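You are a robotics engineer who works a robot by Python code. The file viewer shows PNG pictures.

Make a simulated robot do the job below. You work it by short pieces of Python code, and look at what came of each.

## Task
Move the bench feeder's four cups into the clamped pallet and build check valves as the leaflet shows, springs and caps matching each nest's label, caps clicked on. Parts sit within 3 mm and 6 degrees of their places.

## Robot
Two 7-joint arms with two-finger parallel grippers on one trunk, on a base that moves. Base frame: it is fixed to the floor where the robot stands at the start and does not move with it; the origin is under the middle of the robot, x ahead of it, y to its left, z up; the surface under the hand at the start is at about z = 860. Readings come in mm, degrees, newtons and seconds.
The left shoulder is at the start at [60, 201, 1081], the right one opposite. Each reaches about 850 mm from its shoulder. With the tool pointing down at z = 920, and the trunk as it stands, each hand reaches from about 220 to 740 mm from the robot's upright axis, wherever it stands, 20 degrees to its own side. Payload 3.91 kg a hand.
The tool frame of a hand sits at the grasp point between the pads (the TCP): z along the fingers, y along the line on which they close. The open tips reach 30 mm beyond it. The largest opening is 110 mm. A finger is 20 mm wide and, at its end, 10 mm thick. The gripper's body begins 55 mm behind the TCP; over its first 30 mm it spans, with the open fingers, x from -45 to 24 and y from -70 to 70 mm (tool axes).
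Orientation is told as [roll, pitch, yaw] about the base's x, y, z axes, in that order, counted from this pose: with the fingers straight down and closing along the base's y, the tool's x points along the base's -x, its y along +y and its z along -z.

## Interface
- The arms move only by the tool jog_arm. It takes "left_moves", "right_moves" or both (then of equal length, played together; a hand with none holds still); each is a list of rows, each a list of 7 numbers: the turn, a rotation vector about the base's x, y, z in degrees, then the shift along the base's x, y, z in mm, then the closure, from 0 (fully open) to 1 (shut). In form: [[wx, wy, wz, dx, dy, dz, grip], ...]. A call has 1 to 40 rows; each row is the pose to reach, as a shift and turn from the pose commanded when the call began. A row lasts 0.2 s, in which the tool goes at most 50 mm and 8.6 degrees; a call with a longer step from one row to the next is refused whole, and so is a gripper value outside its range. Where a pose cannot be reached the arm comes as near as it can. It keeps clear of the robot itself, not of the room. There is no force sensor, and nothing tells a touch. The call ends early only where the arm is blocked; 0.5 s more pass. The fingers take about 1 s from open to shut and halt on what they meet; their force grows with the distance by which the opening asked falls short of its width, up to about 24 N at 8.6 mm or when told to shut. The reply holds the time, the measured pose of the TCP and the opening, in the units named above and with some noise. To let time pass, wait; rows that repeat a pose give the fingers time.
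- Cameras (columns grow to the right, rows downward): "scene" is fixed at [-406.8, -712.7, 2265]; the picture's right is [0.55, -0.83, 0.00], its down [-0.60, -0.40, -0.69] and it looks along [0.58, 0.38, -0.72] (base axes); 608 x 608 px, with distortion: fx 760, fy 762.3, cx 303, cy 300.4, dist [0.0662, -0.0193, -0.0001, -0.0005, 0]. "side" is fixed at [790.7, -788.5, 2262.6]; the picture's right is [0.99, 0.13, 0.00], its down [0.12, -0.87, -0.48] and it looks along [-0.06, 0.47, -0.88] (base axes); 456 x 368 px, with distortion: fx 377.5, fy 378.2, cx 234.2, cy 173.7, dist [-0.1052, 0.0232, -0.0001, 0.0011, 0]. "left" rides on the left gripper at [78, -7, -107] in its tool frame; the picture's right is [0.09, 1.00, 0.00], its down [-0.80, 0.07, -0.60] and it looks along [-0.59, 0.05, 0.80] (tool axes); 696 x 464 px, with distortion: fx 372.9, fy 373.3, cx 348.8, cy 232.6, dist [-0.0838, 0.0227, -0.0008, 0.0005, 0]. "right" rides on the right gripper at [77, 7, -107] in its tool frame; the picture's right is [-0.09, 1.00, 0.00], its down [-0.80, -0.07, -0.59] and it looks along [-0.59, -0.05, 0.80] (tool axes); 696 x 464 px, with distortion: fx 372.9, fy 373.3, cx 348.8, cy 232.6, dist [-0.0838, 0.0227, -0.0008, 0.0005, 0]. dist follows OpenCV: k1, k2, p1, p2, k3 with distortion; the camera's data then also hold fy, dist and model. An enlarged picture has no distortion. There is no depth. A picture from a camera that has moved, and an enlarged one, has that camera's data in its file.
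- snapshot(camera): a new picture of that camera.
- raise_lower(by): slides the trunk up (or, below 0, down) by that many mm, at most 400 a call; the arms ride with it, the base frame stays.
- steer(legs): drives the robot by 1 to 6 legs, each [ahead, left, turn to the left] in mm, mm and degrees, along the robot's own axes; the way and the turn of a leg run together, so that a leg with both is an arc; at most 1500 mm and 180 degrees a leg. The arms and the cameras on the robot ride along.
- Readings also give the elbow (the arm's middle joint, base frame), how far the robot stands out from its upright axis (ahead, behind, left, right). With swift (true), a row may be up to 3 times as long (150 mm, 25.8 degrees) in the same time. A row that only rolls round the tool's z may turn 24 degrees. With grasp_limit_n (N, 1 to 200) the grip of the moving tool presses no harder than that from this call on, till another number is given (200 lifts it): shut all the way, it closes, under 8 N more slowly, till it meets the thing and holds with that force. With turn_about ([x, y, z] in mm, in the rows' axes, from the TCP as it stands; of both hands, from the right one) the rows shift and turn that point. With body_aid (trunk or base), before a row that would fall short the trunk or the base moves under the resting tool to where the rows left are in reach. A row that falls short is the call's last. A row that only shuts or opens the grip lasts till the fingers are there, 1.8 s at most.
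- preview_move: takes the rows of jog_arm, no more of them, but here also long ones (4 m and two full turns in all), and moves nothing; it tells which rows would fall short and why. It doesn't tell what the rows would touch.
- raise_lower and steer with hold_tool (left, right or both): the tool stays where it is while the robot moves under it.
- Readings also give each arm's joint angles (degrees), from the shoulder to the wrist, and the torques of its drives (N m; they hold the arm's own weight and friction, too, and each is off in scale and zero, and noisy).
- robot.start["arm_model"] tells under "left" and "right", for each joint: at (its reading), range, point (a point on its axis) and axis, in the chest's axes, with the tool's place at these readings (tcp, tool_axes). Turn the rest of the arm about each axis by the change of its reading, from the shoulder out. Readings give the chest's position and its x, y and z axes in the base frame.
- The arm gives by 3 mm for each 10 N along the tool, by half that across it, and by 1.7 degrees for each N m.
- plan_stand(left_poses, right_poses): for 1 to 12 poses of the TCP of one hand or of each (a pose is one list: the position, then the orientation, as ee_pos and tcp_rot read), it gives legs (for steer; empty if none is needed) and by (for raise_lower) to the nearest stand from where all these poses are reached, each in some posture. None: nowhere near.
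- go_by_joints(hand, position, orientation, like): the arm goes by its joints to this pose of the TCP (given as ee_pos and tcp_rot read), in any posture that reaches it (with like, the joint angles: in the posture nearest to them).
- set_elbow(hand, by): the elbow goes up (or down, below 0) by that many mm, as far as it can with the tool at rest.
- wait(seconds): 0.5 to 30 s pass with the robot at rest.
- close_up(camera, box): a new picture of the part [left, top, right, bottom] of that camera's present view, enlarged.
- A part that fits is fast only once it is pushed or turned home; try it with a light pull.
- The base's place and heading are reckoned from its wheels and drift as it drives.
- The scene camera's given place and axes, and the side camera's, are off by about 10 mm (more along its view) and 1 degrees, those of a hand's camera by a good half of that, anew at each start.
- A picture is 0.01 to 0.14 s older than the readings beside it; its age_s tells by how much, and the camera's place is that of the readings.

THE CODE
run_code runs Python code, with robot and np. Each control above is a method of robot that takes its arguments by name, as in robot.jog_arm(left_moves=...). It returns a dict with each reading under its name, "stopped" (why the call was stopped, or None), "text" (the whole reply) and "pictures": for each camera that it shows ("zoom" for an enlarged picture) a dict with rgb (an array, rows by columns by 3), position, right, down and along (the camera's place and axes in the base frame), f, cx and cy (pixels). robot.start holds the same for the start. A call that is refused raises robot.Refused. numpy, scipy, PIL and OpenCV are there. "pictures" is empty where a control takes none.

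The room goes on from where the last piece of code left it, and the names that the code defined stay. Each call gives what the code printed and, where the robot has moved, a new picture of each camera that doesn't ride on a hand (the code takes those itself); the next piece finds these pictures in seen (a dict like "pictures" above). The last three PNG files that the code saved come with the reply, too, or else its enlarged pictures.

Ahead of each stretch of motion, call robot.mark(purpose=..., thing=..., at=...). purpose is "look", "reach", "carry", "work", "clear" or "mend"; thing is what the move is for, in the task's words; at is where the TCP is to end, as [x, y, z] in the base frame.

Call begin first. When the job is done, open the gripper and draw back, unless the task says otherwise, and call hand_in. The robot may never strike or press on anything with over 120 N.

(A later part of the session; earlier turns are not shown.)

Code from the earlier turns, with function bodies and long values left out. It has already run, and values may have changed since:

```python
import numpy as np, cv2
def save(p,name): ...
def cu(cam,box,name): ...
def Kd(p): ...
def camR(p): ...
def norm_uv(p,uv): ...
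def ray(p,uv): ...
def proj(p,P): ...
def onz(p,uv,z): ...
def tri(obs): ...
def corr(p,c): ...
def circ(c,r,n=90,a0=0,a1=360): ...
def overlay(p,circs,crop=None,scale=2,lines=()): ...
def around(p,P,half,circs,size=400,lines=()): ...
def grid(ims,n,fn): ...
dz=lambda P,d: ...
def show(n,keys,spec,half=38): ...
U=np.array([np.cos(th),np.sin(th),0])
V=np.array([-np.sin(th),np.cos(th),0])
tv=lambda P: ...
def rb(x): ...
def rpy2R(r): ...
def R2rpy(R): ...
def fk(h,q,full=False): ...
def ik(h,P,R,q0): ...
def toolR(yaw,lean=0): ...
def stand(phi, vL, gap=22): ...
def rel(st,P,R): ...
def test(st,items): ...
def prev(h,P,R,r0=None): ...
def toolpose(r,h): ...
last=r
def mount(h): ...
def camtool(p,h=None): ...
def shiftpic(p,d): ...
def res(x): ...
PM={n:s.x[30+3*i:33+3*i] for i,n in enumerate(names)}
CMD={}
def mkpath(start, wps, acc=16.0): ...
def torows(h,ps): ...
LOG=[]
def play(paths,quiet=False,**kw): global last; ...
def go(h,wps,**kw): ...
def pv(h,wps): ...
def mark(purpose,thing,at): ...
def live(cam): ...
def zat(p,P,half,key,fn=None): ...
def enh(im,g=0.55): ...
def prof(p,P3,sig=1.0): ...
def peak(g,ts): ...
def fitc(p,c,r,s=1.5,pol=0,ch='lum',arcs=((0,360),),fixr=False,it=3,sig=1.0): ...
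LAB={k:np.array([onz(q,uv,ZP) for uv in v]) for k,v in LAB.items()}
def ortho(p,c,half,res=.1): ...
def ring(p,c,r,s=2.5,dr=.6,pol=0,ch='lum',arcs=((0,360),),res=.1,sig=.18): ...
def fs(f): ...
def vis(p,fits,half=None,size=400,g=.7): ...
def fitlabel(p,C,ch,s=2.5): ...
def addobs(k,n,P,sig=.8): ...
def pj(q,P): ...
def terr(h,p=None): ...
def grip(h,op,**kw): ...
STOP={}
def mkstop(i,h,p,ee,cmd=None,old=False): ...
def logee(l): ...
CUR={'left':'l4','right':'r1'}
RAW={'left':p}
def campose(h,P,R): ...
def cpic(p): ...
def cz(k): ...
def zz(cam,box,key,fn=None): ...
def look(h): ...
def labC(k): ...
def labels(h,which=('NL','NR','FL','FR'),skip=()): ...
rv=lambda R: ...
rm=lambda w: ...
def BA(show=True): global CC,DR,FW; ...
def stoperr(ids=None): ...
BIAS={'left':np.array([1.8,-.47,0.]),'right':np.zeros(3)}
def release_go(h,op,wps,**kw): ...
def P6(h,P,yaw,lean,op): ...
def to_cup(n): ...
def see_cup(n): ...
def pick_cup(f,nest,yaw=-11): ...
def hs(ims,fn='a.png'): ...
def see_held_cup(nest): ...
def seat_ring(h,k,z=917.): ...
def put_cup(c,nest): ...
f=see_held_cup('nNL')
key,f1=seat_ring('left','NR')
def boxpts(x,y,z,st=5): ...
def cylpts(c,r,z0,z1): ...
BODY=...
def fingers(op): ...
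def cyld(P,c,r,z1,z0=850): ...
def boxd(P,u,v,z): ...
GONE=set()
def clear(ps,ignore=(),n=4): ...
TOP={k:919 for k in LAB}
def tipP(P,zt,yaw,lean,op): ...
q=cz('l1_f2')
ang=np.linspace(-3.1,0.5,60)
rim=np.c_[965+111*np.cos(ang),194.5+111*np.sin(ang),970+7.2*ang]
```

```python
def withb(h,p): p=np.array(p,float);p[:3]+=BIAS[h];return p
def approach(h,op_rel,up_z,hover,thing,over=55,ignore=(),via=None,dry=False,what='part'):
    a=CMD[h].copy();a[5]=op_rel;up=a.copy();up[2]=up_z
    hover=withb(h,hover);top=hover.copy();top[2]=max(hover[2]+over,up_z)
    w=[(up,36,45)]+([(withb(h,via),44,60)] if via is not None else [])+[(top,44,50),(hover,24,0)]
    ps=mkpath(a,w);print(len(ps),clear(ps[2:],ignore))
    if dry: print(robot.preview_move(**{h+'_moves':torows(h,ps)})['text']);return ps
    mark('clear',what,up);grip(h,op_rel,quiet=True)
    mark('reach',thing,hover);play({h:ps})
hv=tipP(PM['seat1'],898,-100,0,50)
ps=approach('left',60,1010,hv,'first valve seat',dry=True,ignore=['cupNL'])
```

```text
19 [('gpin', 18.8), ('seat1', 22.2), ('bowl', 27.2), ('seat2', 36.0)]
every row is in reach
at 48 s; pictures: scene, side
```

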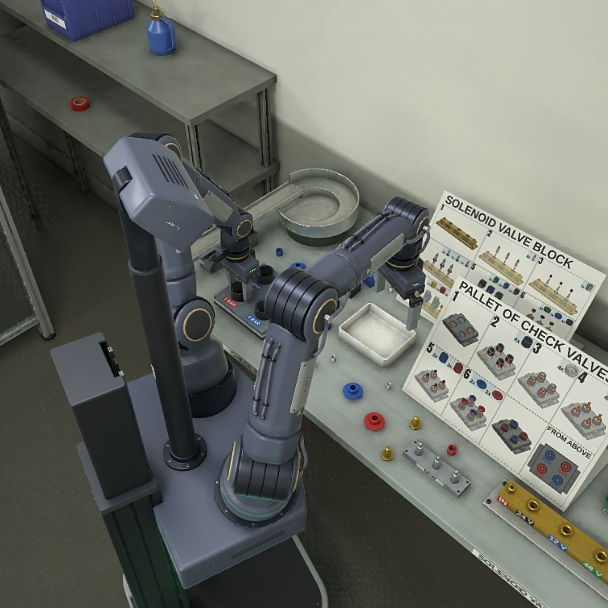

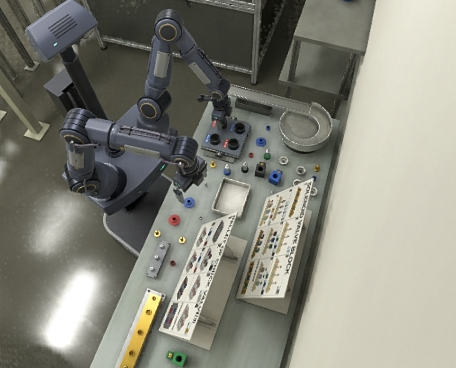

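```python
approach('left',60,1010,hv,'first valve seat',ignore=['cupNL'],what='cup in its nest')
p=look('left');stoperr([CUR['left']])
q=zat(p,dz(PM['seat1'],-6),30,CUR['left']+'_seat1')
hs([overlay(q,[(PM['seat1'],18),(PM['seat1'],14)],scale=1),p['rgb']])
```

```text
19 [('gpin', 18.8), ('seat1', 22.2), ('bowl', 27.2), ('seat2', 36.0)]
left 19 rows t 53.4 cmd [ 892.02   55.02  928.   -100.      0.     50.  ] err [-3.02 -0.42  0.9 ] [0. 0. 0.] open 49.9 q [ 18.  48.   1.  63. -22.  64. -80.] chest z 1081.3
l18  ee [-0.19  0.3   0.12] [ 0.01  0.02 -0.03]  cam [ 0.38 -0.6  -0.24] [-0.02 -0.03  0.06]  cmd [ 2.83  0.72 -0.78] [ 0.01  0.02 -0.03]
at 53 s; pictures: scene, side, a.png
```

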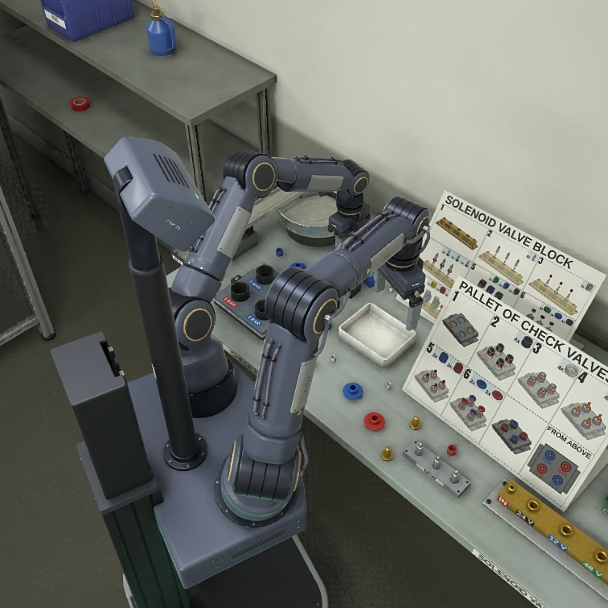

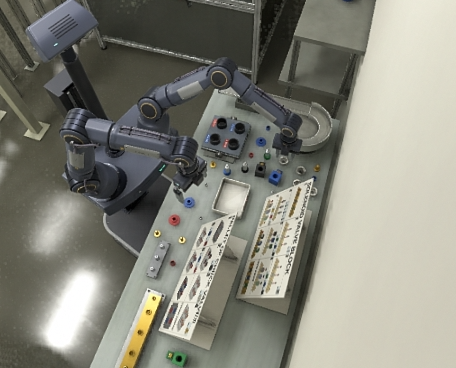

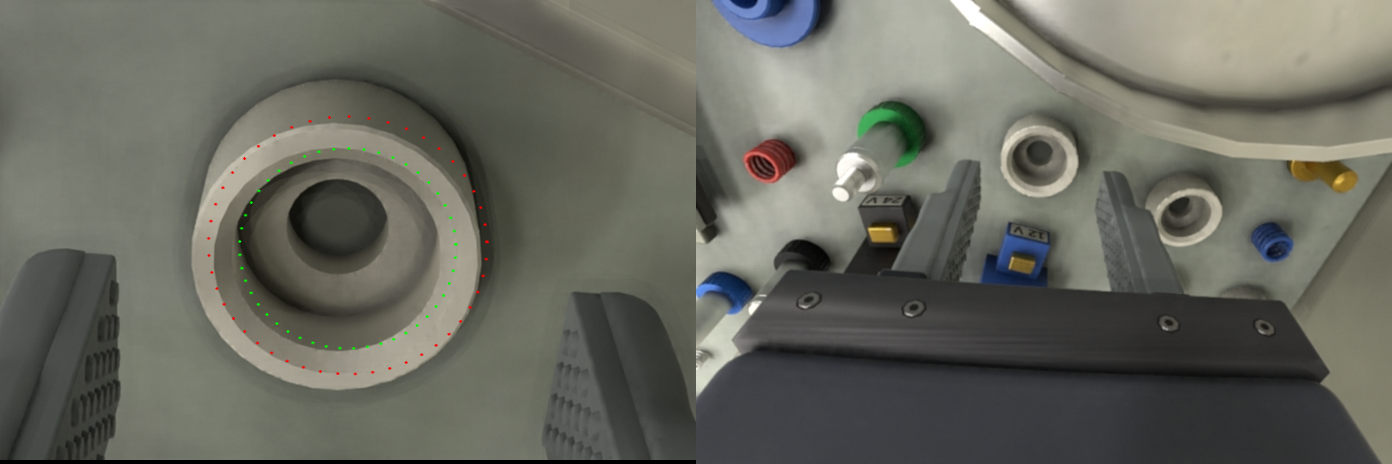

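```python
for n,hf in(('seat2',30),('popD',24),('bluesprB',20),('redsprA',20)): zat(p,dz(PM[n],-6),hf,'l18_'+n)
def fitpart(key,n,s=3.5,c=None):
    q=cz(key);c=PM[n] if c is None else c;t=n.rstrip('ABCD1234')
    if t=='seat': return ring(q,c,18.1,s=s,dr=.4,pol=-1)
    if t=='pop':
        f=ring(q,dz(c,-1.5),5.9,s=s,dr=.2,pol=-1,ch='gold',arcs=((95,265),));f['c']=dz(f['c'],1.5);return f
    if t.endswith('spr'):
        f=ring(q,dz(c,-1.),9.7,s=s,dr=.3,pol=-1,ch=t[:-3],arcs=((90,270),));f['c']=dz(f['c'],1.);return f
    if t.endswith('cap'): return ring(q,c,6.7,s=s,dr=.5,pol=1,ch=t[:-3])
ims=[];FT={}
for key,n in[('l18_seat1','seat1'),('l18_seat2','seat2'),('l16_seat1','seat1'),('l1_c','seat1'),('l18_popD','popD'),('l15_popA','popA'),('l17_popA','popA'),('l1_a','popA'),('l18_bluesprB','bluesprB'),('l18_redsprA','redsprA'),('l16_redsprA','redsprA'),('l16_bluesprA','bluesprA'),('l16_bluecapB','bluecapB'),('l1_b','bluecapB'),('l15_redcapA','redcapA')]:
    f=fitpart(key,n);FT[key,n]=f;print(key,n,fs(f),f['c']-PM[n]);g=dict(f)
    if 'pop' in n: g['c']=dz(f['c'],-1.5)
    if 'spr' in n: g['c']=dz(f['c'],-1)
    ims.append(vis(cz(key),[g],half=max(f['r']*1.4,14),size=260,g=.9))
grid(ims,5,'a.png')
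```

```text
l18_seat1 seat1 c [888.32  53.79 875.31] r 18.50 score 2.31 rel 3.99 [-1.9 -1.7  0. ]
l18_seat2 seat2 c [965.1   14.72 875.28] r 18.40 score 2.04 rel 3.72 [-0.8 -1.2  0. ]
l16_seat1 seat1 c [890.52  54.99 875.31] r 18.50 score 1.80 rel 3.44 [ 0.3 -0.5  0. ]
l1_c seat1 c [890.32  54.99 875.31] r 18.50 score 2.20 rel 3.38 [ 0.1 -0.5  0. ]
l18_popD popD c [1037.17   37.73  887.71] r 5.70 score 2.80 rel 4.35 [ 0.9 -1.8  0. ]
l15_popA popA c [592.99  -2.67 887.79] r 5.90 score 2.91 rel 4.37 [ 0.5 -0.2  0. ]
l17_popA popA c [592.79  -3.67 887.79] r 6.10 score 1.96 rel 3.20 [ 0.3 -1.2  0. ]
l1_a popA c [592.49  -3.27 887.79] r 5.70 score 2.11 rel 2.82 [ 0.  -0.8  0. ]
l18_bluesprB bluesprB c [1024.62  -14.47  873.04] r 9.50 score 2.20 rel 3.47 [-0.1 -2.7  0. ]
l18_redsprA redsprA c [745.74  64.34 873.13] r 9.50 score 3.16 rel 3.87 [-3.4 -1.8  0. ]
l16_redsprA redsprA c [750.34  64.34 873.13] r 9.50 score 2.91 rel 4.16 [ 1.2 -1.8  0. ]
l16_bluesprA bluesprA c [808.74 217.9  873.01] r 9.50 score 3.11 rel 4.58 [ 1.1 -1.   0. ]
l16_bluecapB bluecapB c [784.82 139.81 878.14] r 7.20 score 1.19 rel 2.78 [ 0.5 -1.1  0. ]
l1_b bluecapB c [784.12 140.61 878.14] r 6.40 score 1.54 rel 2.46 [-0.2 -0.3  0. ]
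l15_redcapA redcapA c [536.61 -56.61 878.13] r 7.20 score 1.55 rel 3.15 [0.8 0.2 0. ]
at 53 s; pictures: a.png
```

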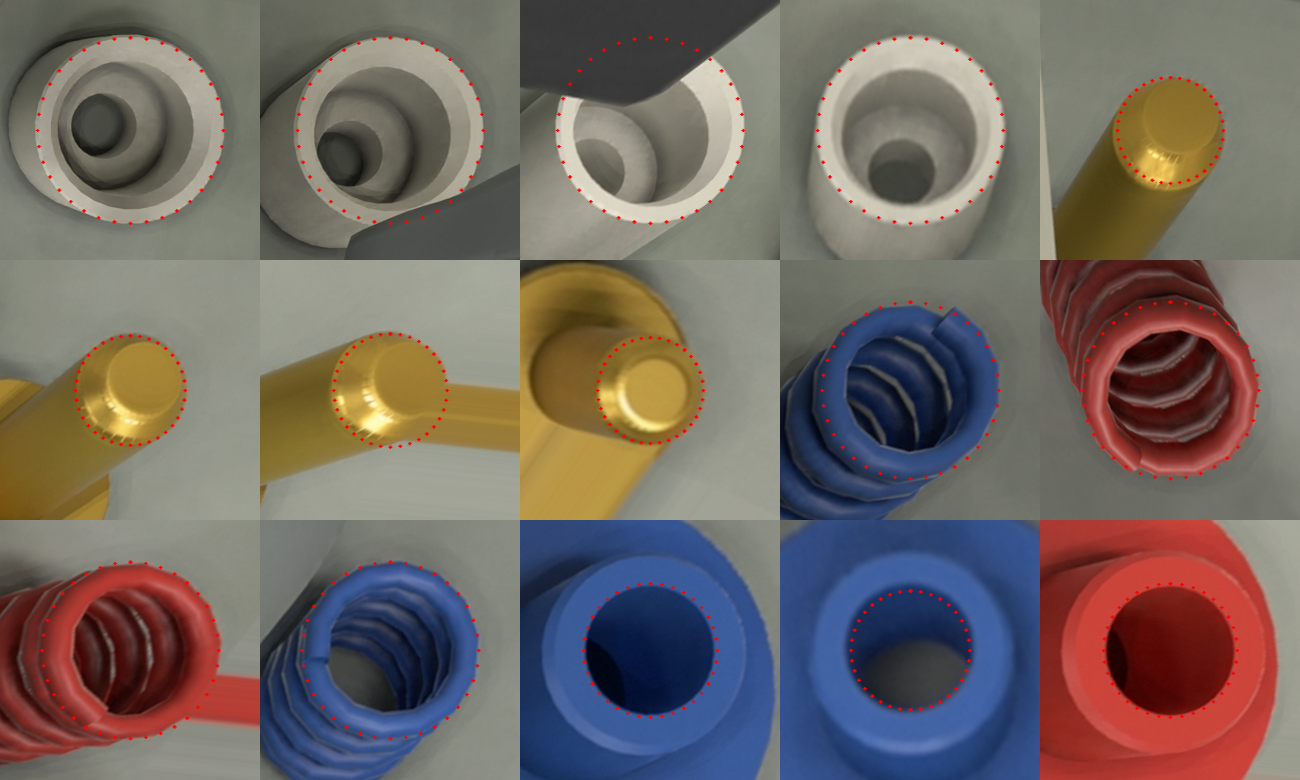

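```python
def fitpart(key,n,s=3.5,c=None):
    q=cz(key);c=PM[n] if c is None else c;t=n.rstrip('ABCD1234')
    if t=='seat': return ring(q,c,18.5,s=s,dr=.6,pol=-1)
    if t=='pop':
        f=ring(q,dz(c,-1.8),5.8,s=s,dr=.1,pol=-1,ch='gold',arcs=((95,265),));f['c']=dz(f['c'],1.8);return f
    if t.endswith('spr'):
        f=ring(q,dz(c,-1.3),9.4,s=s,dr=.1,pol=-1,ch=t[:-3],arcs=((90,270),));f['c']=dz(f['c'],1.3);return f
    if t.endswith('cap'): return ring(q,c,6.9,s=s,dr=.4,pol=1,ch=t[:-3])
KN=[k for k in FT if k[0] not in('l17_popA',)]
for it in range(2):
    for key,n in KN:
        f=fitpart(key,n);addobs(key,n,f['c'],3 if 'spr' in n else 1.5)
        if it: print(key,n,fs(f),f['c']-PM[n])
    BA(it==1)
stoperr(['l18'])
for n in PM:
    if not n.startswith(('lab','cup','nest','pal')): print(n,PM[n],end='; ')
f=fitpart('l18_seat1','seat1');q=cz('l18_seat1')
for d in(-16,-17,-18,-19): print(d,ring(q,dz(f['c'],d),f['r'],dr=0,s=1.5,pol=-1,arcs=((-55,55),))['c']-f['c'])
for d in(-9,-10,-11,-12): g=ring(q,dz(f['c'],d),14,dr=.6,s=1.5,pol=0,arcs=((100,260),));print(d,g['c']-f['c'],g['r'])
for d in(-1,-1.5,-2): g=ring(q,dz(f['c'],d),14,dr=.6,s=1.5,pol=1);print(d,g['c']-f['c'],g['r'])
```

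```text
l18_seat1 seat1 c [888.96  55.12 876.55] r 18.70 score 2.82 rel 5.00 [ 0.  -0.1  0. ]
l18_seat2 seat2 c [964.72  16.41 876.39] r 18.70 score 2.49 rel 4.40 [0.  0.1 0. ]
l16_seat1 seat1 c [888.86  55.42 876.55] r 18.80 score 2.23 rel 4.43 [-0.1  0.2  0. ]
l1_c seat1 c [889.16  54.92 876.55] r 18.80 score 2.46 rel 3.82 [ 0.2 -0.3  0. ]
l18_popD popD c [1035.87   39.27  889.7 ] r 5.70 score 2.81 rel 4.39 [0.1 0.  0. ]
l15_popA popA c [592.09  -2.29 889.66] r 5.90 score 2.91 rel 4.41 [0. 0. 0.]
l1_a popA c [591.89  -2.99 889.66] r 5.70 score 2.10 rel 2.86 [-0.2 -0.7  0. ]
l18_bluesprB bluesprB c [1023.37  -12.16  875.53] r 9.30 score 2.30 rel 3.77 [0. 0. 0.]
l18_redsprA redsprA c [747.77  66.   875.7 ] r 9.40 score 3.20 rel 4.61 [-0.3  0.   0. ]
l16_redsprA redsprA c [748.37  65.6  875.7 ] r 9.30 score 3.05 rel 4.40 [ 0.3 -0.4  0. ]
l16_bluesprA bluesprA c [806.89 218.32 875.47] r 9.30 score 3.18 rel 4.85 [0.2 0.  0. ]
l16_bluecapB bluecapB c [783.08 140.4  879.73] r 7.20 score 1.21 rel 2.76 [0. 0. 0.]
l1_b bluecapB c [783.18 140.5  879.73] r 6.50 score 1.49 rel 2.41 [0.1 0.1 0. ]
l15_redcapA redcapA c [535.77 -56.26 879.59] r 7.20 score 1.55 rel 3.17 [0. 0. 0.]
chi2 146 dof 405 [0.81 0.12 0.41] [ 9.61 55.57 30.  ] [(2.8, 'l1_a', 'redsprA'), (2.2, 'r_pal', 'bluesprA'), (2.0, 's_far', 'seat1'), (2.0, 'l_pal', 'popA')]
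left [ 0.5  -0.04 -0.02  2.74  3.01 -4.76] [0.1  0.07 0.06 0.25 0.38 0.88]
right [-0.54 -0.61 -0.17 -5.94 -4.73  3.11] [0.12 0.1  0.07 0.32 0.41 0.87]
l18  ee [-0.46  0.13  0.8 ] [ 0.01  0.02 -0.02]  cam [ 0.1  -0.77  0.43] [-0.02 -0.03  0.07]  cmd [ 2.56  0.55 -0.1 ] [ 0.01  0.02 -0.02]
bcoil [860.31 -37.76 896.19]; bluecapA [ 524.84 -191.36  879.69]; bluecapB [783.1  140.41 879.75]; bluesprA [806.68 218.35 875.46]; bluesprB [1023.29  -12.1   875.51]; bpin [657.64 -27.9  923.11]; clampL [646.08 236.89 890.02]; clampR [611.17  41.37 890.02]; gpin [818.21  71.89 923.16]; kcoil [795.86 -12.21 897.01]; kpin [730.27  -5.71 923.19]; popA [592.08  -2.31 889.61]; popB [ 425.66 -338.72  889.59]; popC [ 527.95 -350.33  889.55]; popD [1035.82   39.3   889.66]; redcapA [535.77 -56.27 879.6 ]; redcapB [ 481.7  -274.3   879.75]; redsprA [748.01  66.05 875.72]; redsprB [ 512.03 -445.25  875.53]; seat1 [889.03  55.17 876.5 ]; seat2 [964.77  16.3  876.36]; seat3 [955.96 -48.16 876.47]; seat4 [1020.44  -73.78  876.42]; nNL [601.2  188.81 892.68]; nFR [668.4   87.19 892.67]; nFL [684.07 173.97 892.67]; nNR [585.58 102.01 892.67]; cFL [684.72 173.53 917.09]; cNR [585.52 101.9  917.21]; -16 [  0.   -0.1 -16. ]
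-17 [  0.   -0.4 -17. ]
-18 [ -0.1  -0.7 -18. ]
-19 [ -0.1  -1.  -19. ]
-9 [ 0.5  1.4 -9. ] 13.9
-10 [  0.5   0.9 -10. ] 14.0
-11 [  0.4   0.4 -11. ] 14.0
-12 [  0.4   0.1 -12. ] 14.2
-1 [ 0.1  0.3 -1. ] 13.5
-1.5 [ 0.1  0.1 -1.5] 13.5
-2 [ 0.1 -0.2 -2. ] 13.6
at 53 s; pictures: none, as the robot has not moved
```

```python
def descend_grip(h,P,depth,thing,force,op=None):
    # fingertip centre goes to 'depth' below the part's top centre P
    st=STOP[CUR[h]];tgt=CMD[h].copy();z=toolR(*tgt[3:5])[:,2]
    tgt[:3]+=(dz(P,-depth)-30*st['R'][:,2])-st['P']
    if op: tgt[5]=op
    a=tgt.copy();a[2]=(CMD[h][2]*2+tgt[2])/3
    mark('reach',thing,tgt);go(h,[(a,16,6),(tgt,14,0)],quiet=True);grip(h,0,grasp_limit_n=force)
def carry(h,P,ztip,yaw,lean,thing,up=1000,over=50,via=None,dry=False,ignore=()):
    t=withb(h,tipP(P,ztip,yaw,lean,0));a=CMD[h].copy();a[2]=up;b=t.copy();b[2]=max(up,t[2]+over)
    w=[(a,32,40)]+([(withb(h,via),44,60)] if via is not None else [])+[(b,44,45),(t,22,0)]
    ps=mkpath(CMD[h],w);pp=ps.copy();pp[:,5]=last[h+'_opening'];print(len(ps),clear(pp[1:],ignore))
    if dry: print(robot.preview_move(**{h+'_moves':torows(h,ps)})['text']);return ps
    mark('carry',thing,t);play({h:ps})
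descend_grip('left',PM['seat1'],6,'first valve seat',15)
p=look('left');stoperr([CUR['left']]);st=STOP[CUR['left']]
q=zat(p,dz(PM['seat1'],-6),30,'tmp');f=fitpart('tmp','seat1');print(fs(f),st['R'].T@(f['c']-st['P']))
hs([overlay(q,[(f['c'],f['r'])],scale=1),p['rgb']])
```

```text
left 1 rows t 56.1 cmd [ 891.58   55.73  900.4  -100.      0.      0.  ] err [-2.58 -0.13  0.9 ] [-0.13  0.43 -0.  ] open 36.6 q [ 19.  50.   1.  63. -22.  62. -81.] chest z 1081.3
l19  ee [-0.33 -0.14  0.63] [-0.    0.07 -0.01]  cam [ 0.67  0.29 -1.27] [ 0.   -0.14  0.03]  cmd [ 2.25 -0.02 -0.27] [ 0.13 -0.36 -0.01]
c [888.63  54.37 876.5 ] r 18.80 score 2.02 rel 3.23 [-1.39 -0.31 24.17]
at 56 s; pictures: scene, side, a.png
```

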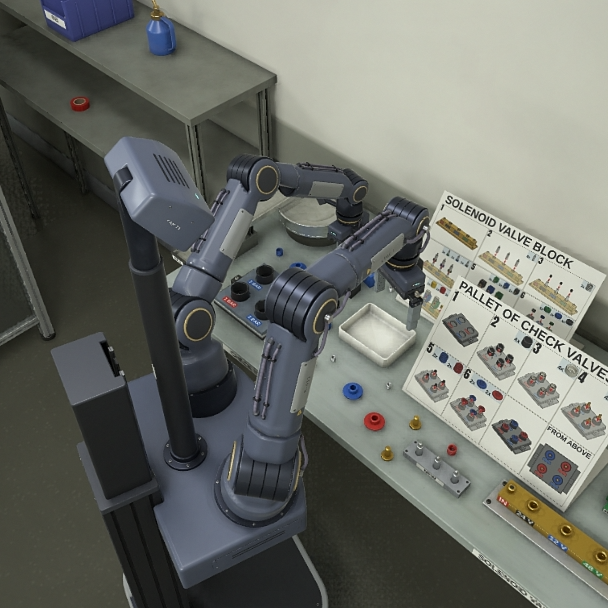

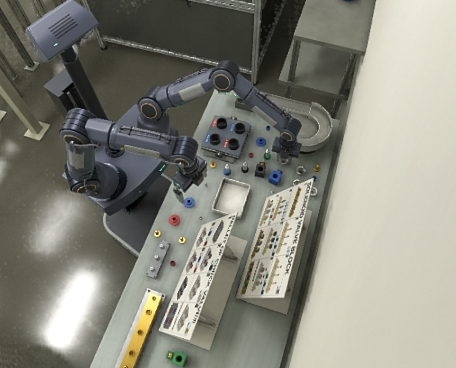

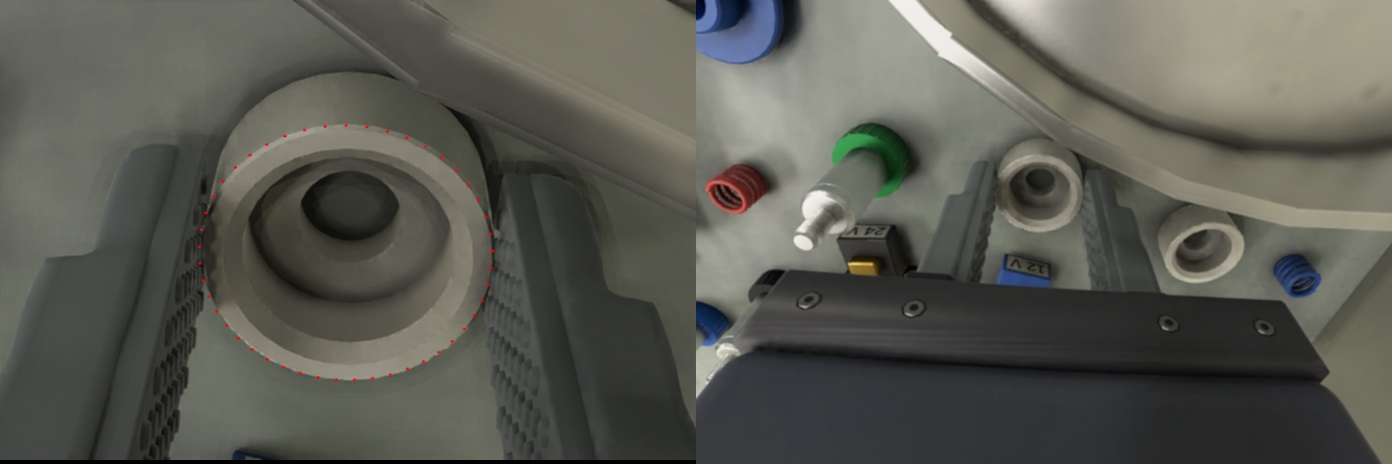

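```python
GONE.add('seat1')
carry('left',PM['nNL'],938,-11,0,'first valve seat to the near-left cup',up=1010)
def see_labels(h):
    p=look(h);print(labels(h));BA();stoperr([CUR[h]]);return p,STOP[CUR[h]]
p,st=see_labels('left')
c=st['P']+st['R']@[-1,0,24.2];q=zat(p,dz(c,-14),42,'tmp');f=fitpart('tmp','seat1',c=c);print(fs(f),st['R'].T@(f['c']-st['P']))
print('foot',ring(q,dz(f['c'],-15.7),f['r'],dr=0,s=1.5,pol=-1,arcs=((-55,55),))['c']-f['c'])
q['rgb']=enh(q['rgb'],.6)
hs([overlay(q,[(f['c'],f['r']),(np.r_[PM['nNL'][:2],917.1],19.3),(np.r_[PM['nNL'][:2],918.4],22.6)],scale=1),enh(q['rgb'],.9)])
```

```text
19 [('cupNL', 19.0), ('gpin', 25.8), ('bowl', 27.1), ('seat2', 41.3)]
left 19 rows t 60.4 cmd [603.   188.34 968.   -11.     0.     0.  ] err [-3.1  -1.84  0.4 ] [ 0.08 -0.12  0.3 ] open 36.6 q [ 15.  -1. -17. 129. -25.  44.   2.] chest z 1080.9
[('NL', array([ 0.16, -0.79])), ('NR', array([ 0.24, -0.96])), ('FR', array([ 0.32, -0.97]))]
chi2 155 dof 435 [ 0.89 -0.09  0.42] [ 9.61 55.55 30.  ] [(2.8, 'l1_a', 'redsprA'), (2.2, 'r_pal', 'bluesprA'), (2.0, 's_far', 'seat1'), (2.0, 'l_pal', 'popA')]
left [ 0.5  -0.03 -0.02  2.71  3.   -4.72] [0.09 0.07 0.06 0.24 0.37 0.87]
right [-0.54 -0.6  -0.17 -5.96 -4.74  3.16] [0.12 0.1  0.07 0.32 0.41 0.87]
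l20  ee [ 0.04 -1.26  0.13] [-0.04 -0.05  0.08]  cam [0.21 0.58 0.38] [ 0.02  0.1  -0.08]  cmd [ 3.14  0.57 -0.27] [-0.12  0.07 -0.22]
c [601.27 187.73 944.07] r 18.80 score 2.02 rel 3.00 [-1.37  0.17 24.2 ]
foot [ -0.5   0.  -15.7]
at 60 s; pictures: scene, side, a.png
```

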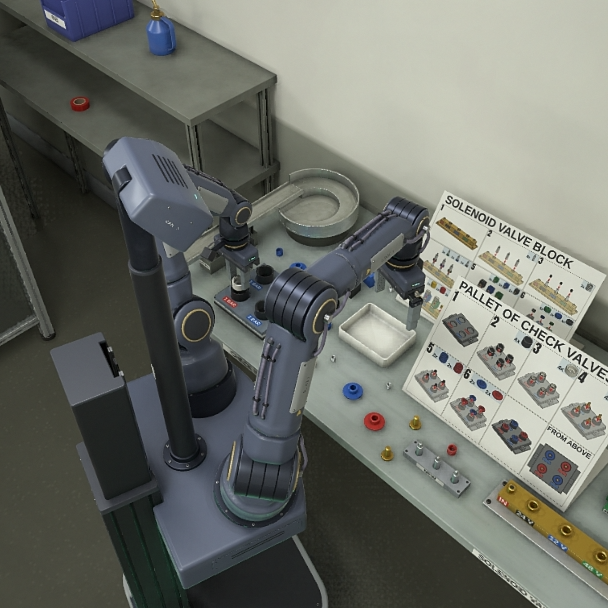

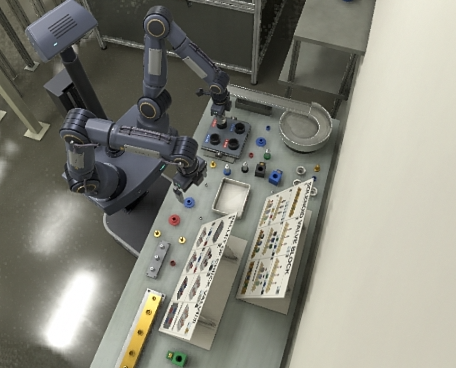

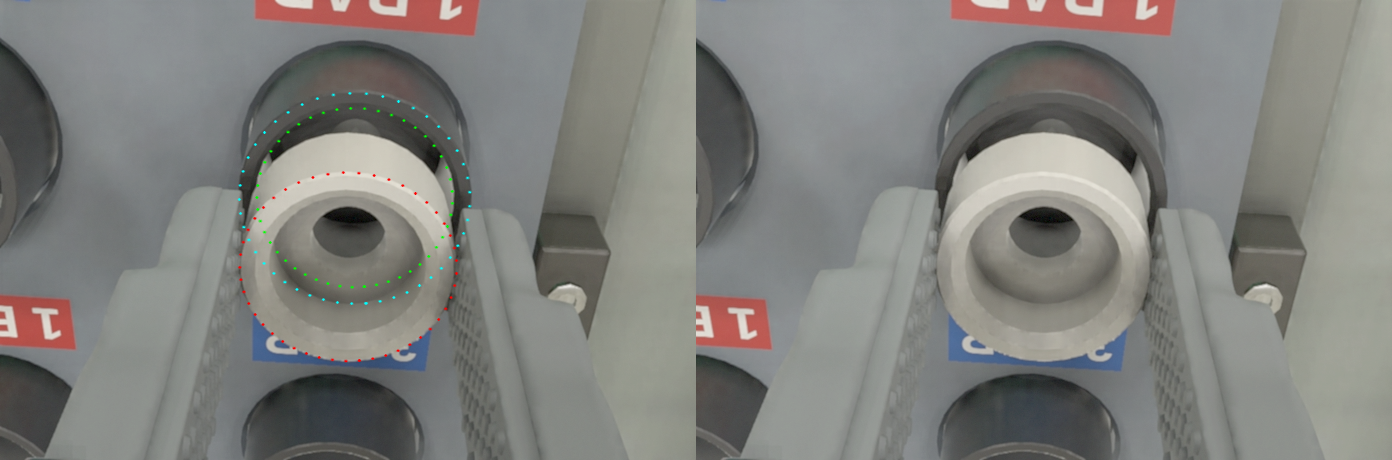

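```python
key,f1=seat_ring('left','NR',917.2);addobs(key,'cNR',f1['c'],1.5)
for d in(1,1.5,2):
    g=ring(cz(key),dz(f1['c'],d),20.6,dr=.6,s=1,pol=1,arcs=((-70,70),));print(d,g['c']-f1['c'],g['r'])
    g=ring(cz(key),dz(f1['c'],d),22.3,dr=.6,s=1,pol=0,arcs=((60,300),));print(d,g['c']-f1['c'],g['r'])
for r_ in(20.5,20.8):
    g=ring(cz('tmp'),np.r_[PM['nNL'][:2],918.6],r_,dr=0,s=1.5,pol=1,arcs=((-75,75),));print(fs(g),g['c']-PM['nNL'])
print(PM['cNR'],PM['cFL'],PM['nNL'])
hs([vis(cz(key),[f1],g=.5,size=500),vis(cz('tmp'),[g],g=.5,size=500)])
```

```text
cup NR c [585.6  101.73 917.2 ] r 19.40 score 1.48 rel 2.23 [ 0.   -0.2  24.48]
1 [0. 0. 1.] 20.6
1 [-0.1  0.1  1. ] 22.8
1.5 [-0.2  0.3  1.5] 20.5
1.5 [-0.3  0.5  1.5] 22.8
2 [-0.4  0.7  2. ] 20.400000000000002
2 [-0.5  0.8  2. ] 22.7
c [600.81 188.81 918.6 ] r 20.50 score 1.44 rel 1.64 [-0.4   0.1  25.87]
c [601.21 188.71 918.6 ] r 20.80 score 1.39 rel 1.68 [ 0.    0.   25.87]
[585.57 101.84 917.27] [684.75 173.42 917.05] [601.21 188.71 892.73]
at 60 s; pictures: a.png
```

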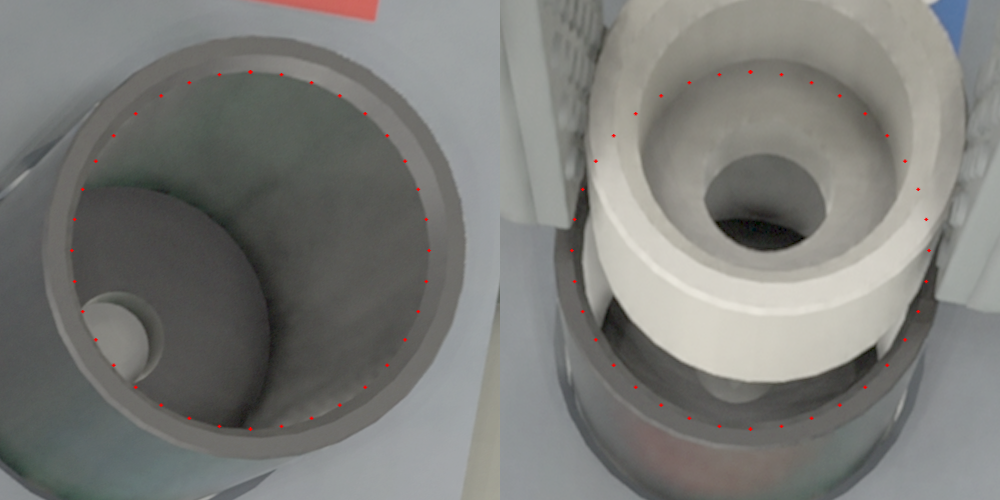

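```python
def insert(h,dxy,ztip,thing,first=5,sp=6):
    st=STOP[CUR[h]];a=CMD[h].copy();a[:2]+=dxy;a[2]-=first;b=a.copy();b[2]=CMD[h][2]+ztip-(st['P']+30*st['R'][:,2])[2]
    mark('carry',thing,b);go(h,[(a,10,2),(b,sp,0)]);print(LOG[-2][5],LOG[-1][5])
insert('left',[.2,1.05],919.4,'first valve seat into its cup')
p,st=see_labels('left');c=st['P']+st['R']@[-1.4,0,24.2];q=zat(p,dz(c,-8),38,'tmp');f=fitpart('tmp','seat1',c=c);print(fs(f),st['R'].T@(f['c']-st['P']))
hs([enh(q['rgb'],.7)])
```

```text
left 4 rows t 61.4 cmd [603.2  189.39 949.13 -11.     0.     0.  ] err [-2.9  -1.59  1.07] [ 0.1  -0.02  0.2 ] open 36.6 q [ 16.   2. -18. 130. -26.  39.   1.] chest z 1080.9
[-2.06, -4.44, 0.87, -4.62, -0.19, -0.08, 0.05] [-1.8, -5.77, 0.44, -4.34, -0.12, -0.2, 0.03]
[('NL', array([ 0.17, -0.68])), ('NR', array([ 0.14, -0.72])), ('FR', array([ 0.03, -0.64]))]
chi2 163 dof 467 [ 0.86 -0.23  0.43] [ 9.61 55.55 30.  ] [(2.8, 'l1_a', 'redsprA'), (2.2, 'r_pal', 'bluesprA'), (2.1, 'l_pal', 'popA'), (2.0, 's_far', 'seat1')]
left [ 0.48 -0.02 -0.03  2.71  2.94 -4.72] [0.08 0.07 0.06 0.24 0.36 0.87]
right [-0.55 -0.6  -0.17 -5.97 -4.76  3.19] [0.12 0.1  0.07 0.32 0.41 0.87]
l21  ee [-0.64 -0.66  0.25] [-0.02  0.04  0.01]  cam [ 1.86 -0.58 -0.59] [ 0.07  0.07 -0.08]  cmd [ 2.26  0.93 -0.82] [-0.11  0.06 -0.19]
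c [602.24 188.25 925.75] r 18.90 score 2.35 rel 3.29 [-1.3  -0.02 24.2 ]
at 61 s; pictures: scene, side, a.png
```

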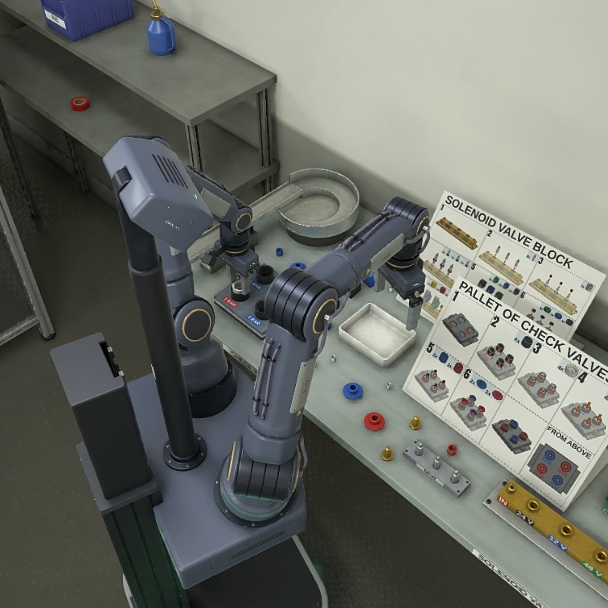

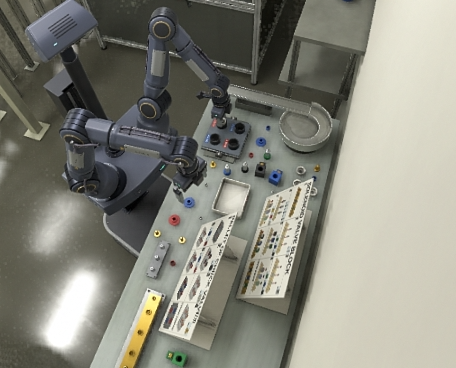

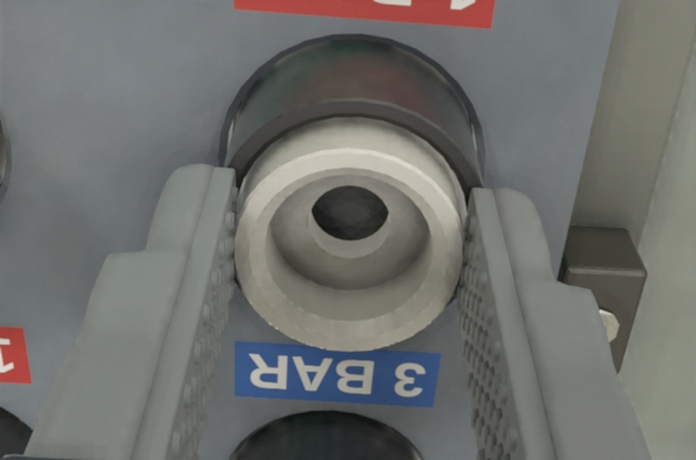

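```python
mark('clear','first valve seat',CMD['left']);grip('left',50)
p,st=see_labels('left')
def seat_in(h,k):
    p=RAW[h];c=np.r_[PM['n'+k][:2],917.2];key=CUR[h]+'_cup'+k;q=zat(p,dz(c,-8),36,key)
    f=ring(q,dz(c,1.1),20.6,dr=0,s=1.5,pol=1,arcs=((-70,70),));print('cup',f['c'])
    out=[]
    for z in (902,904,906):
        g=ring(q,np.r_[c[:2],z-1.5],13.5,dr=0,s=2.5,pol=1,arcs=((100,260),));out.append((z,np.round(g['c'][:2]-c[:2],1),round(g['score'],1)))
    print(out);q['rgb']=enh(q['rgb'],.7);return q
q=seat_in('left','NL');hs([q['rgb']])
```

```text
left 1 rows t 62.2 cmd [603.2  189.39 949.13 -11.     0.    50.  ] err [-1.9  -0.79  2.17] [0.  0.  0.2] open 50.6 q [ 16.   2. -18. 130. -26.  39.   1.] chest z 1080.9
[('NL', array([ 0.23, -0.23])), ('NR', array([ 0.17, -0.76])), ('FL', array([ 0.65, -0.32]))]
chi2 174 dof 497 [ 0.93 -0.29  0.43] [ 9.61 55.54 30.  ] [(2.8, 'l1_a', 'redsprA'), (2.2, 'r_pal', 'bluesprA'), (2.1, 'l_pal', 'popA'), (2.0, 's_far', 'seat1')]
left [ 0.48 -0.01 -0.02  2.67  2.93 -4.7 ] [0.08 0.07 0.06 0.23 0.35 0.87]
right [-0.55 -0.59 -0.17 -6.   -4.76  3.2 ] [0.12 0.1  0.07 0.32 0.41 0.87]
l22  ee [ 0.39 -0.39  1.47] [-0.06 -0.05  0.  ]  cam [-0.77  0.32 -0.63] [0.01 0.16 0.02]  cmd [ 2.29  0.39 -0.7 ] [-0.06 -0.05 -0.2 ]
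cup [601.44 188.72 918.3 ]
[(902, array([-2. ,  0.5]), np.float64(1.6)), (904, array([-2.5,  0.7]), np.float64(1.5)), (906, array([0.4, 0.3]), np.float64(1.2))]
at 62 s; pictures: scene, side, a.png
```

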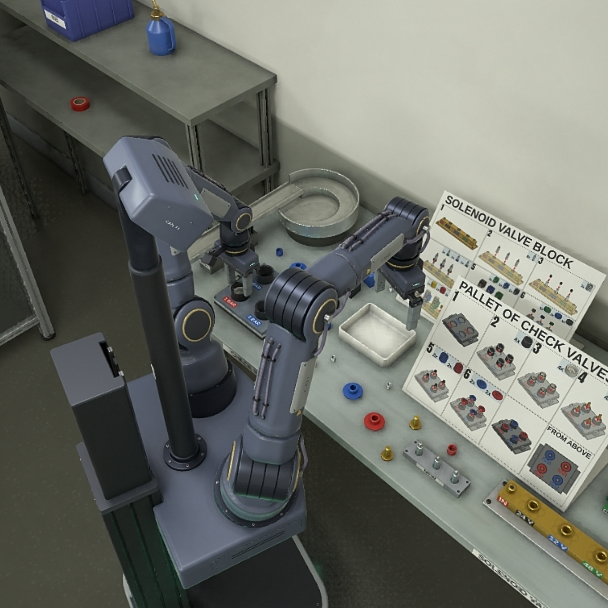

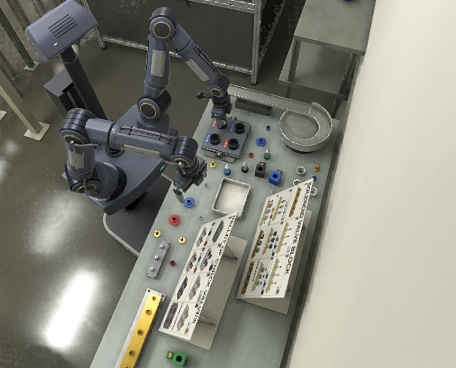

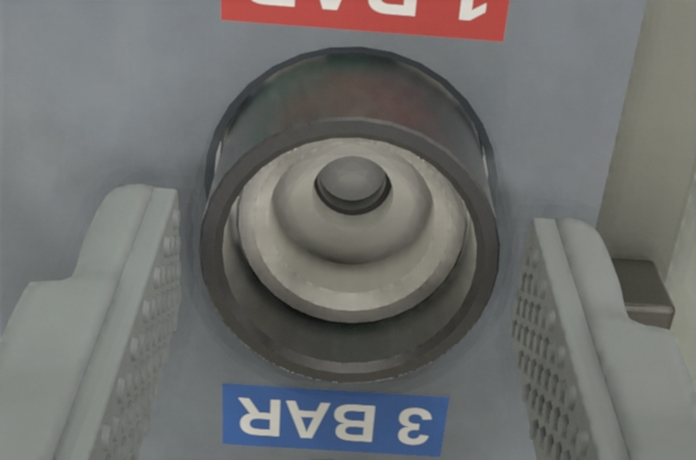

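```python
def seat_z(key,k):
    q=cz(key);c=PM['n'+k];out=[]
    for z in (902,903,904,905,906):
        g=ring(q,np.r_[c[:2],z],18.7,dr=0,s=2.5,pol=-1,arcs=((90,270),));out.append((z,np.round(g['c'][:2]-c[:2],1).tolist(),float(round(g['score'],1))))
    print(out)
seat_z(CUR['left']+'_cupNL','NL')
def approach(h,op_rel,up_z,hover,thing,over=55,ignore=(),via=None,dry=False,what='part'):
    a=CMD[h].copy();need=op_rel is not None and abs(a[5]-op_rel)>.1
    if need: a[5]=op_rel
    up=a.copy();up[2]=up_z
    hover=withb(h,hover);top=hover.copy();top[2]=max(hover[2]+over,up_z)
    w=[(up,36,min(45,(up_z-a[2])*.65))]+([(withb(h,via),44,60)] if via is not None else [])+[(top,44,50),(hover,24,0)]
    ps=mkpath(a,w);cl=clear(ps[1:],ignore);print(len(ps),cl)
    if dry: print(robot.preview_move(**{h+'_moves':torows(h,ps)})['text']);return ps
    assert cl[0][1]>4
    if need: mark('clear',what,up);grip(h,op_rel,quiet=True)
    mark('reach',thing,hover);play({h:ps})
BIAS['left']=np.array([2.3,.3,-.2])
approach('left',None,1005,tipP(PM['seat2'],896,-11,0,50),'second valve seat',ignore=['cupNL'])
def see_part(h,n,others=(),hf=30):
    p=look(h);ims=[];res={}
    for m in (n,)+tuple(others):
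        key=CUR[h]+'_'+m;q=zat(p,dz(PM[m],-6),hf if m==n else 26,key);f=fitpart(key,m);print(m,fs(f),f['c']-PM[m]);res[m]=(key,f)
        if f['rel']>2.4: addobs(key,m,f['c'],3 if 'spr' in m else 1.5)
    BA();stoperr([CUR[h]]);key=res[n][0];f=fitpart(key,n);print('->',fs(f),PM[n])
    hs([overlay(cz(key),[(dz(f['c'],-1.8 if 'pop' in n else -1.3 if 'spr' in n else 0),f['r'])],scale=1),p['rgb']]);return f
f=see_part('left','seat2',['seat3'])
```

```text
[(902, [2.5, -0.1], 2.5), (903, [2.1, 0.0], 3.0), (904, [1.5, 0.1], 3.0), (905, [0.8, 0.2], 2.8), (906, [0.2, 0.2], 2.6)]
16 [('seat2', 19.2), ('seat3', 21.9), ('bowl', 23.2), ('popD', 40.4)]
left 16 rows t 65.9 cmd [967.05  16.64 925.8  -11.     0.    50.  ] err [-1.05  0.36  0.6 ] [0.12 0.08 0.1 ] open 50.6 q [ 13.  68.  -8.  25. -12.  82.   2.] chest z 1080.3
seat2 c [965.95  16.14 876.47] r 18.80 score 3.02 rel 4.83 [ 1.2 -0.2  0. ]
seat3 c [956.15 -48.92 876.58] r 18.80 score 3.06 rel 5.19 [ 0.2 -0.8  0. ]
chi2 179 dof 507 [ 0.79 -0.33  0.43] [ 9.63 55.64 30.  ] [(2.9, 'l1_a', 'redsprA'), (2.1, 'r_pal', 'bluesprA'), (2.1, 'l_pal', 'popA'), (1.8, 's_far', 'seat1')]
left [ 0.46 -0.   -0.03  2.65  2.9  -5.01] [0.08 0.06 0.06 0.23 0.35 0.81]
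right [-0.58 -0.6  -0.16 -5.97 -4.81  2.9 ] [0.12 0.1  0.07 0.31 0.41 0.82]
l23  ee [0.24 0.13 0.29] [ 0.   -0.01 -0.08]  cam [ 0.85 -0.72  0.18] [-0.01 -0.01  0.16]  cmd [ 1.29 -0.23 -0.31] [-0.11 -0.09 -0.18]
-> c [965.22  16.34 876.75] r 18.80 score 3.00 rel 5.08 [965.12  16.34 876.75]
at 66 s; pictures: scene, side, a.png
```

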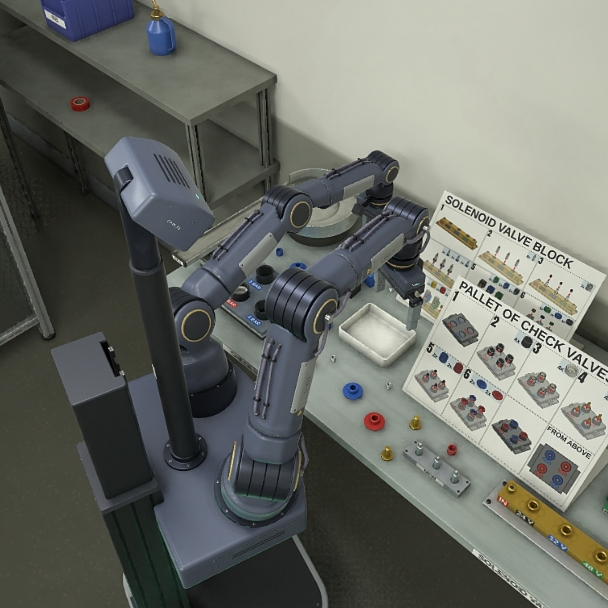

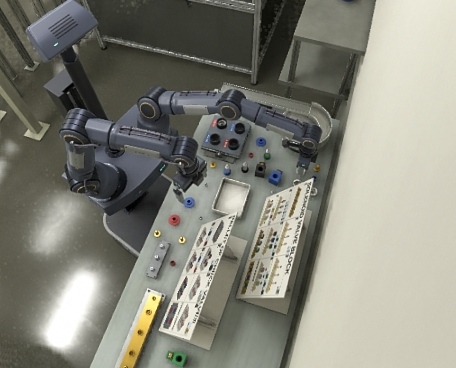

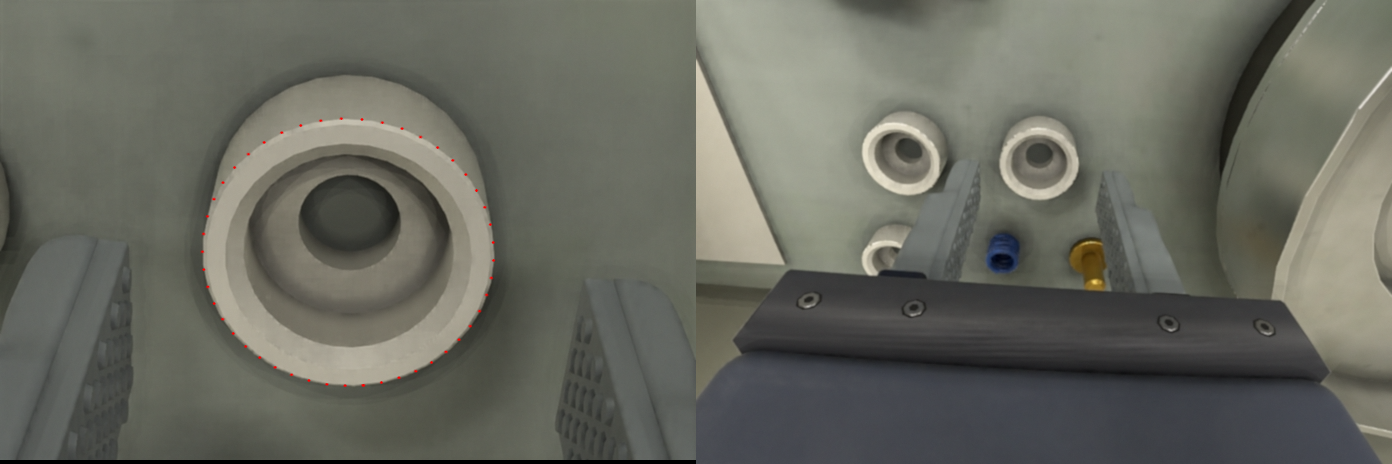

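```python
q=cz('l20_cupNR');c=PM['cNR']
for d in(-26,-27,-28,-29,-30):
    g=ring(q,dz(c,d),19.3,dr=0,s=2,pol=0,arcs=((130,230),));g2=ring(q,dz(c,d),6.2,dr=.5,s=2,pol=0,arcs=((90,270),));print(d,g['c']-c,round(g['score'],2),g2['c']-c,g2['r'])
p=RAW['left'];q=cpic(p);ang=np.linspace(-2.6,-1.0,40);rim=np.c_[965+111*np.cos(ang),194.5+111*np.sin(ang),970+7.2*ang]
# rim points picked in this picture, set against the turned view l18
pts=[onz(q,uv,z) for uv,z in(((578,290),958),((590,240),957),((625,175),956),((680,108),955))]
print([round(np.hypot(*(P[:2]-[965,194.5])),1) for P in pts])
print(clear(tipP(PM['seat2'],870.7,-11,0,50),['seat2']),clear(tipP(PM['seat2'],870.7,-4,0,50),['seat2']))
hs([overlay(q,[],scale=1,lines=[rim])])
```

```text
-26 [ -1.    1.6 -26. ] 2.18 [ -1.1   1.7 -26. ] 6.1000000000000005
-27 [ -0.6   1.  -27. ] 2.18 [ -0.8   1.1 -27. ] 6.1000000000000005
-28 [ -0.2   0.4 -28. ] 2.18 [ -1.6   2.  -28. ] 5.7
-29 [  0.1  -0.2 -29. ] 2.17 [ -1.2   1.8 -29. ] 5.8
-30 [  0.5  -0.8 -30. ] 2.17 [ -0.9   1.3 -30. ] 5.8
[np.float64(104.8), np.float64(105.7), np.float64(104.9), np.float64(102.6)]
[('bowl', 9.3), ('seat3', 12.1), ('popD', 41.4), ('bluesprB', 43.6)] [('bowl', 11.7), ('seat3', 12.0), ('bluesprB', 40.4), ('popD', 45.3)]
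at 66 s; pictures: a.png
```

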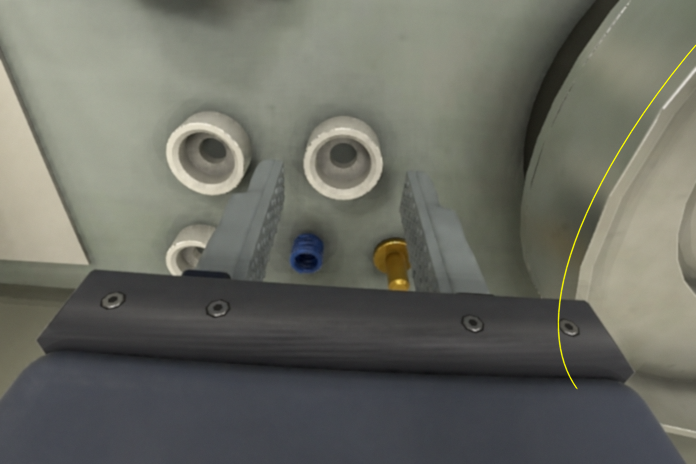

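```python
def cup_near(key,k):
    g=ring(cz(key),np.r_[PM['n'+k][:2],PM['cNR'][2]+1.05],20.6,dr=0,s=1.5,pol=1,arcs=((-75,75),));print('cup',k,fs(g),g['c']-PM['n'+k]);return g
def see_held_seat(k,ctool=(0,0,24)):
    p,st=see_labels('left')
    c=st['P']+st['R']@np.array(ctool,float);q=zat(p,dz(c,-14),42,'tmp');f=fitpart('tmp','seat1',c=c);print(fs(f),st['R'].T@(f['c']-st['P']))
    ft=ring(q,dz(f['c'],-15.9),f['r'],dr=0,s=2,pol=-1,arcs=((-55,55),));print('foot',ft['c']-f['c'])
    g=cup_near('tmp',k);q['rgb']=enh(q['rgb'],.7)
    hs([overlay(q,[(f['c'],f['r']),(g['c'],g['r']),(ft['c'],ft['r'])],scale=1)])
    d=g['c'][:2]-(f['c'][:2]+ft['c'][:2])/2;print('correction',d);return d
descend_grip('left',f['c'],6,'second valve seat',15);GONE.add('seat2')
carry('left',PM['nNR'],938,-11,0,'second valve seat to the near-right cup',up=1005)
d=see_held_seat('NR')
```

```text
left 1 rows t 67.8 cmd [966.56  16.05 900.44 -11.     0.     0.  ] err [-2.26 -0.35 -0.14] [ 0.26 -0.25  0.1 ] open 36.6 q [ 14.  69.  -8.  27. -12.  78.   2.] chest z 1080.3
16 [('cupNR', 18.8), ('bowl', 28.5), ('seat3', 29.0), ('cupNL', 40.7)]
left 16 rows t 71.3 cmd [587.84 102.18 967.8  -11.     0.     0.  ] err [-2.94  0.72  0.  ] [0.02 0.1  0.1 ] open 36.4 q [  0.   2. -13. 133. -28.  44.  24.] chest z 1080.7
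[('NL', array([0.09, 0.97])), ('NR', array([0.02, 1.2 ])), ('FL', array([-0.14,  0.9 ]))]
chi2 188 dof 537 [ 0.8  -0.09  0.42] [ 9.63 55.65 30.01] [(2.9, 'l1_a', 'redsprA'), (2.1, 'r_pal', 'bluesprA'), (2.0, 'l_pal', 'popA'), (1.8, 's_far', 'seat1')]
left [ 0.43 -0.01 -0.02  2.66  2.84 -5.05] [0.07 0.06 0.05 0.22 0.33 0.81]
right [-0.57 -0.61 -0.16 -5.95 -4.78  2.87] [0.12 0.1  0.07 0.31 0.41 0.82]
l24  ee [-0.36  1.12 -0.37] [-0.    0.04 -0.08]  cam [ 1.08  0.56 -0.49] [ 0.13 -0.06  0.02]  cmd [ 2.59  0.4  -0.37] [-0.02 -0.06 -0.18]
c [584.93 101.59 944.17] r 18.80 score 1.97 rel 2.89 [ 0.26 -0.25 24.  ]
foot [ -0.1   0.3 -15.9]
cup NR c [585.72 101.72 917.89] r 20.60 score 1.54 rel 1.66 [ 0.2  -0.3  24.79]
correction [ 0.84 -0.02]
at 71 s; pictures: scene, side, a.png
```

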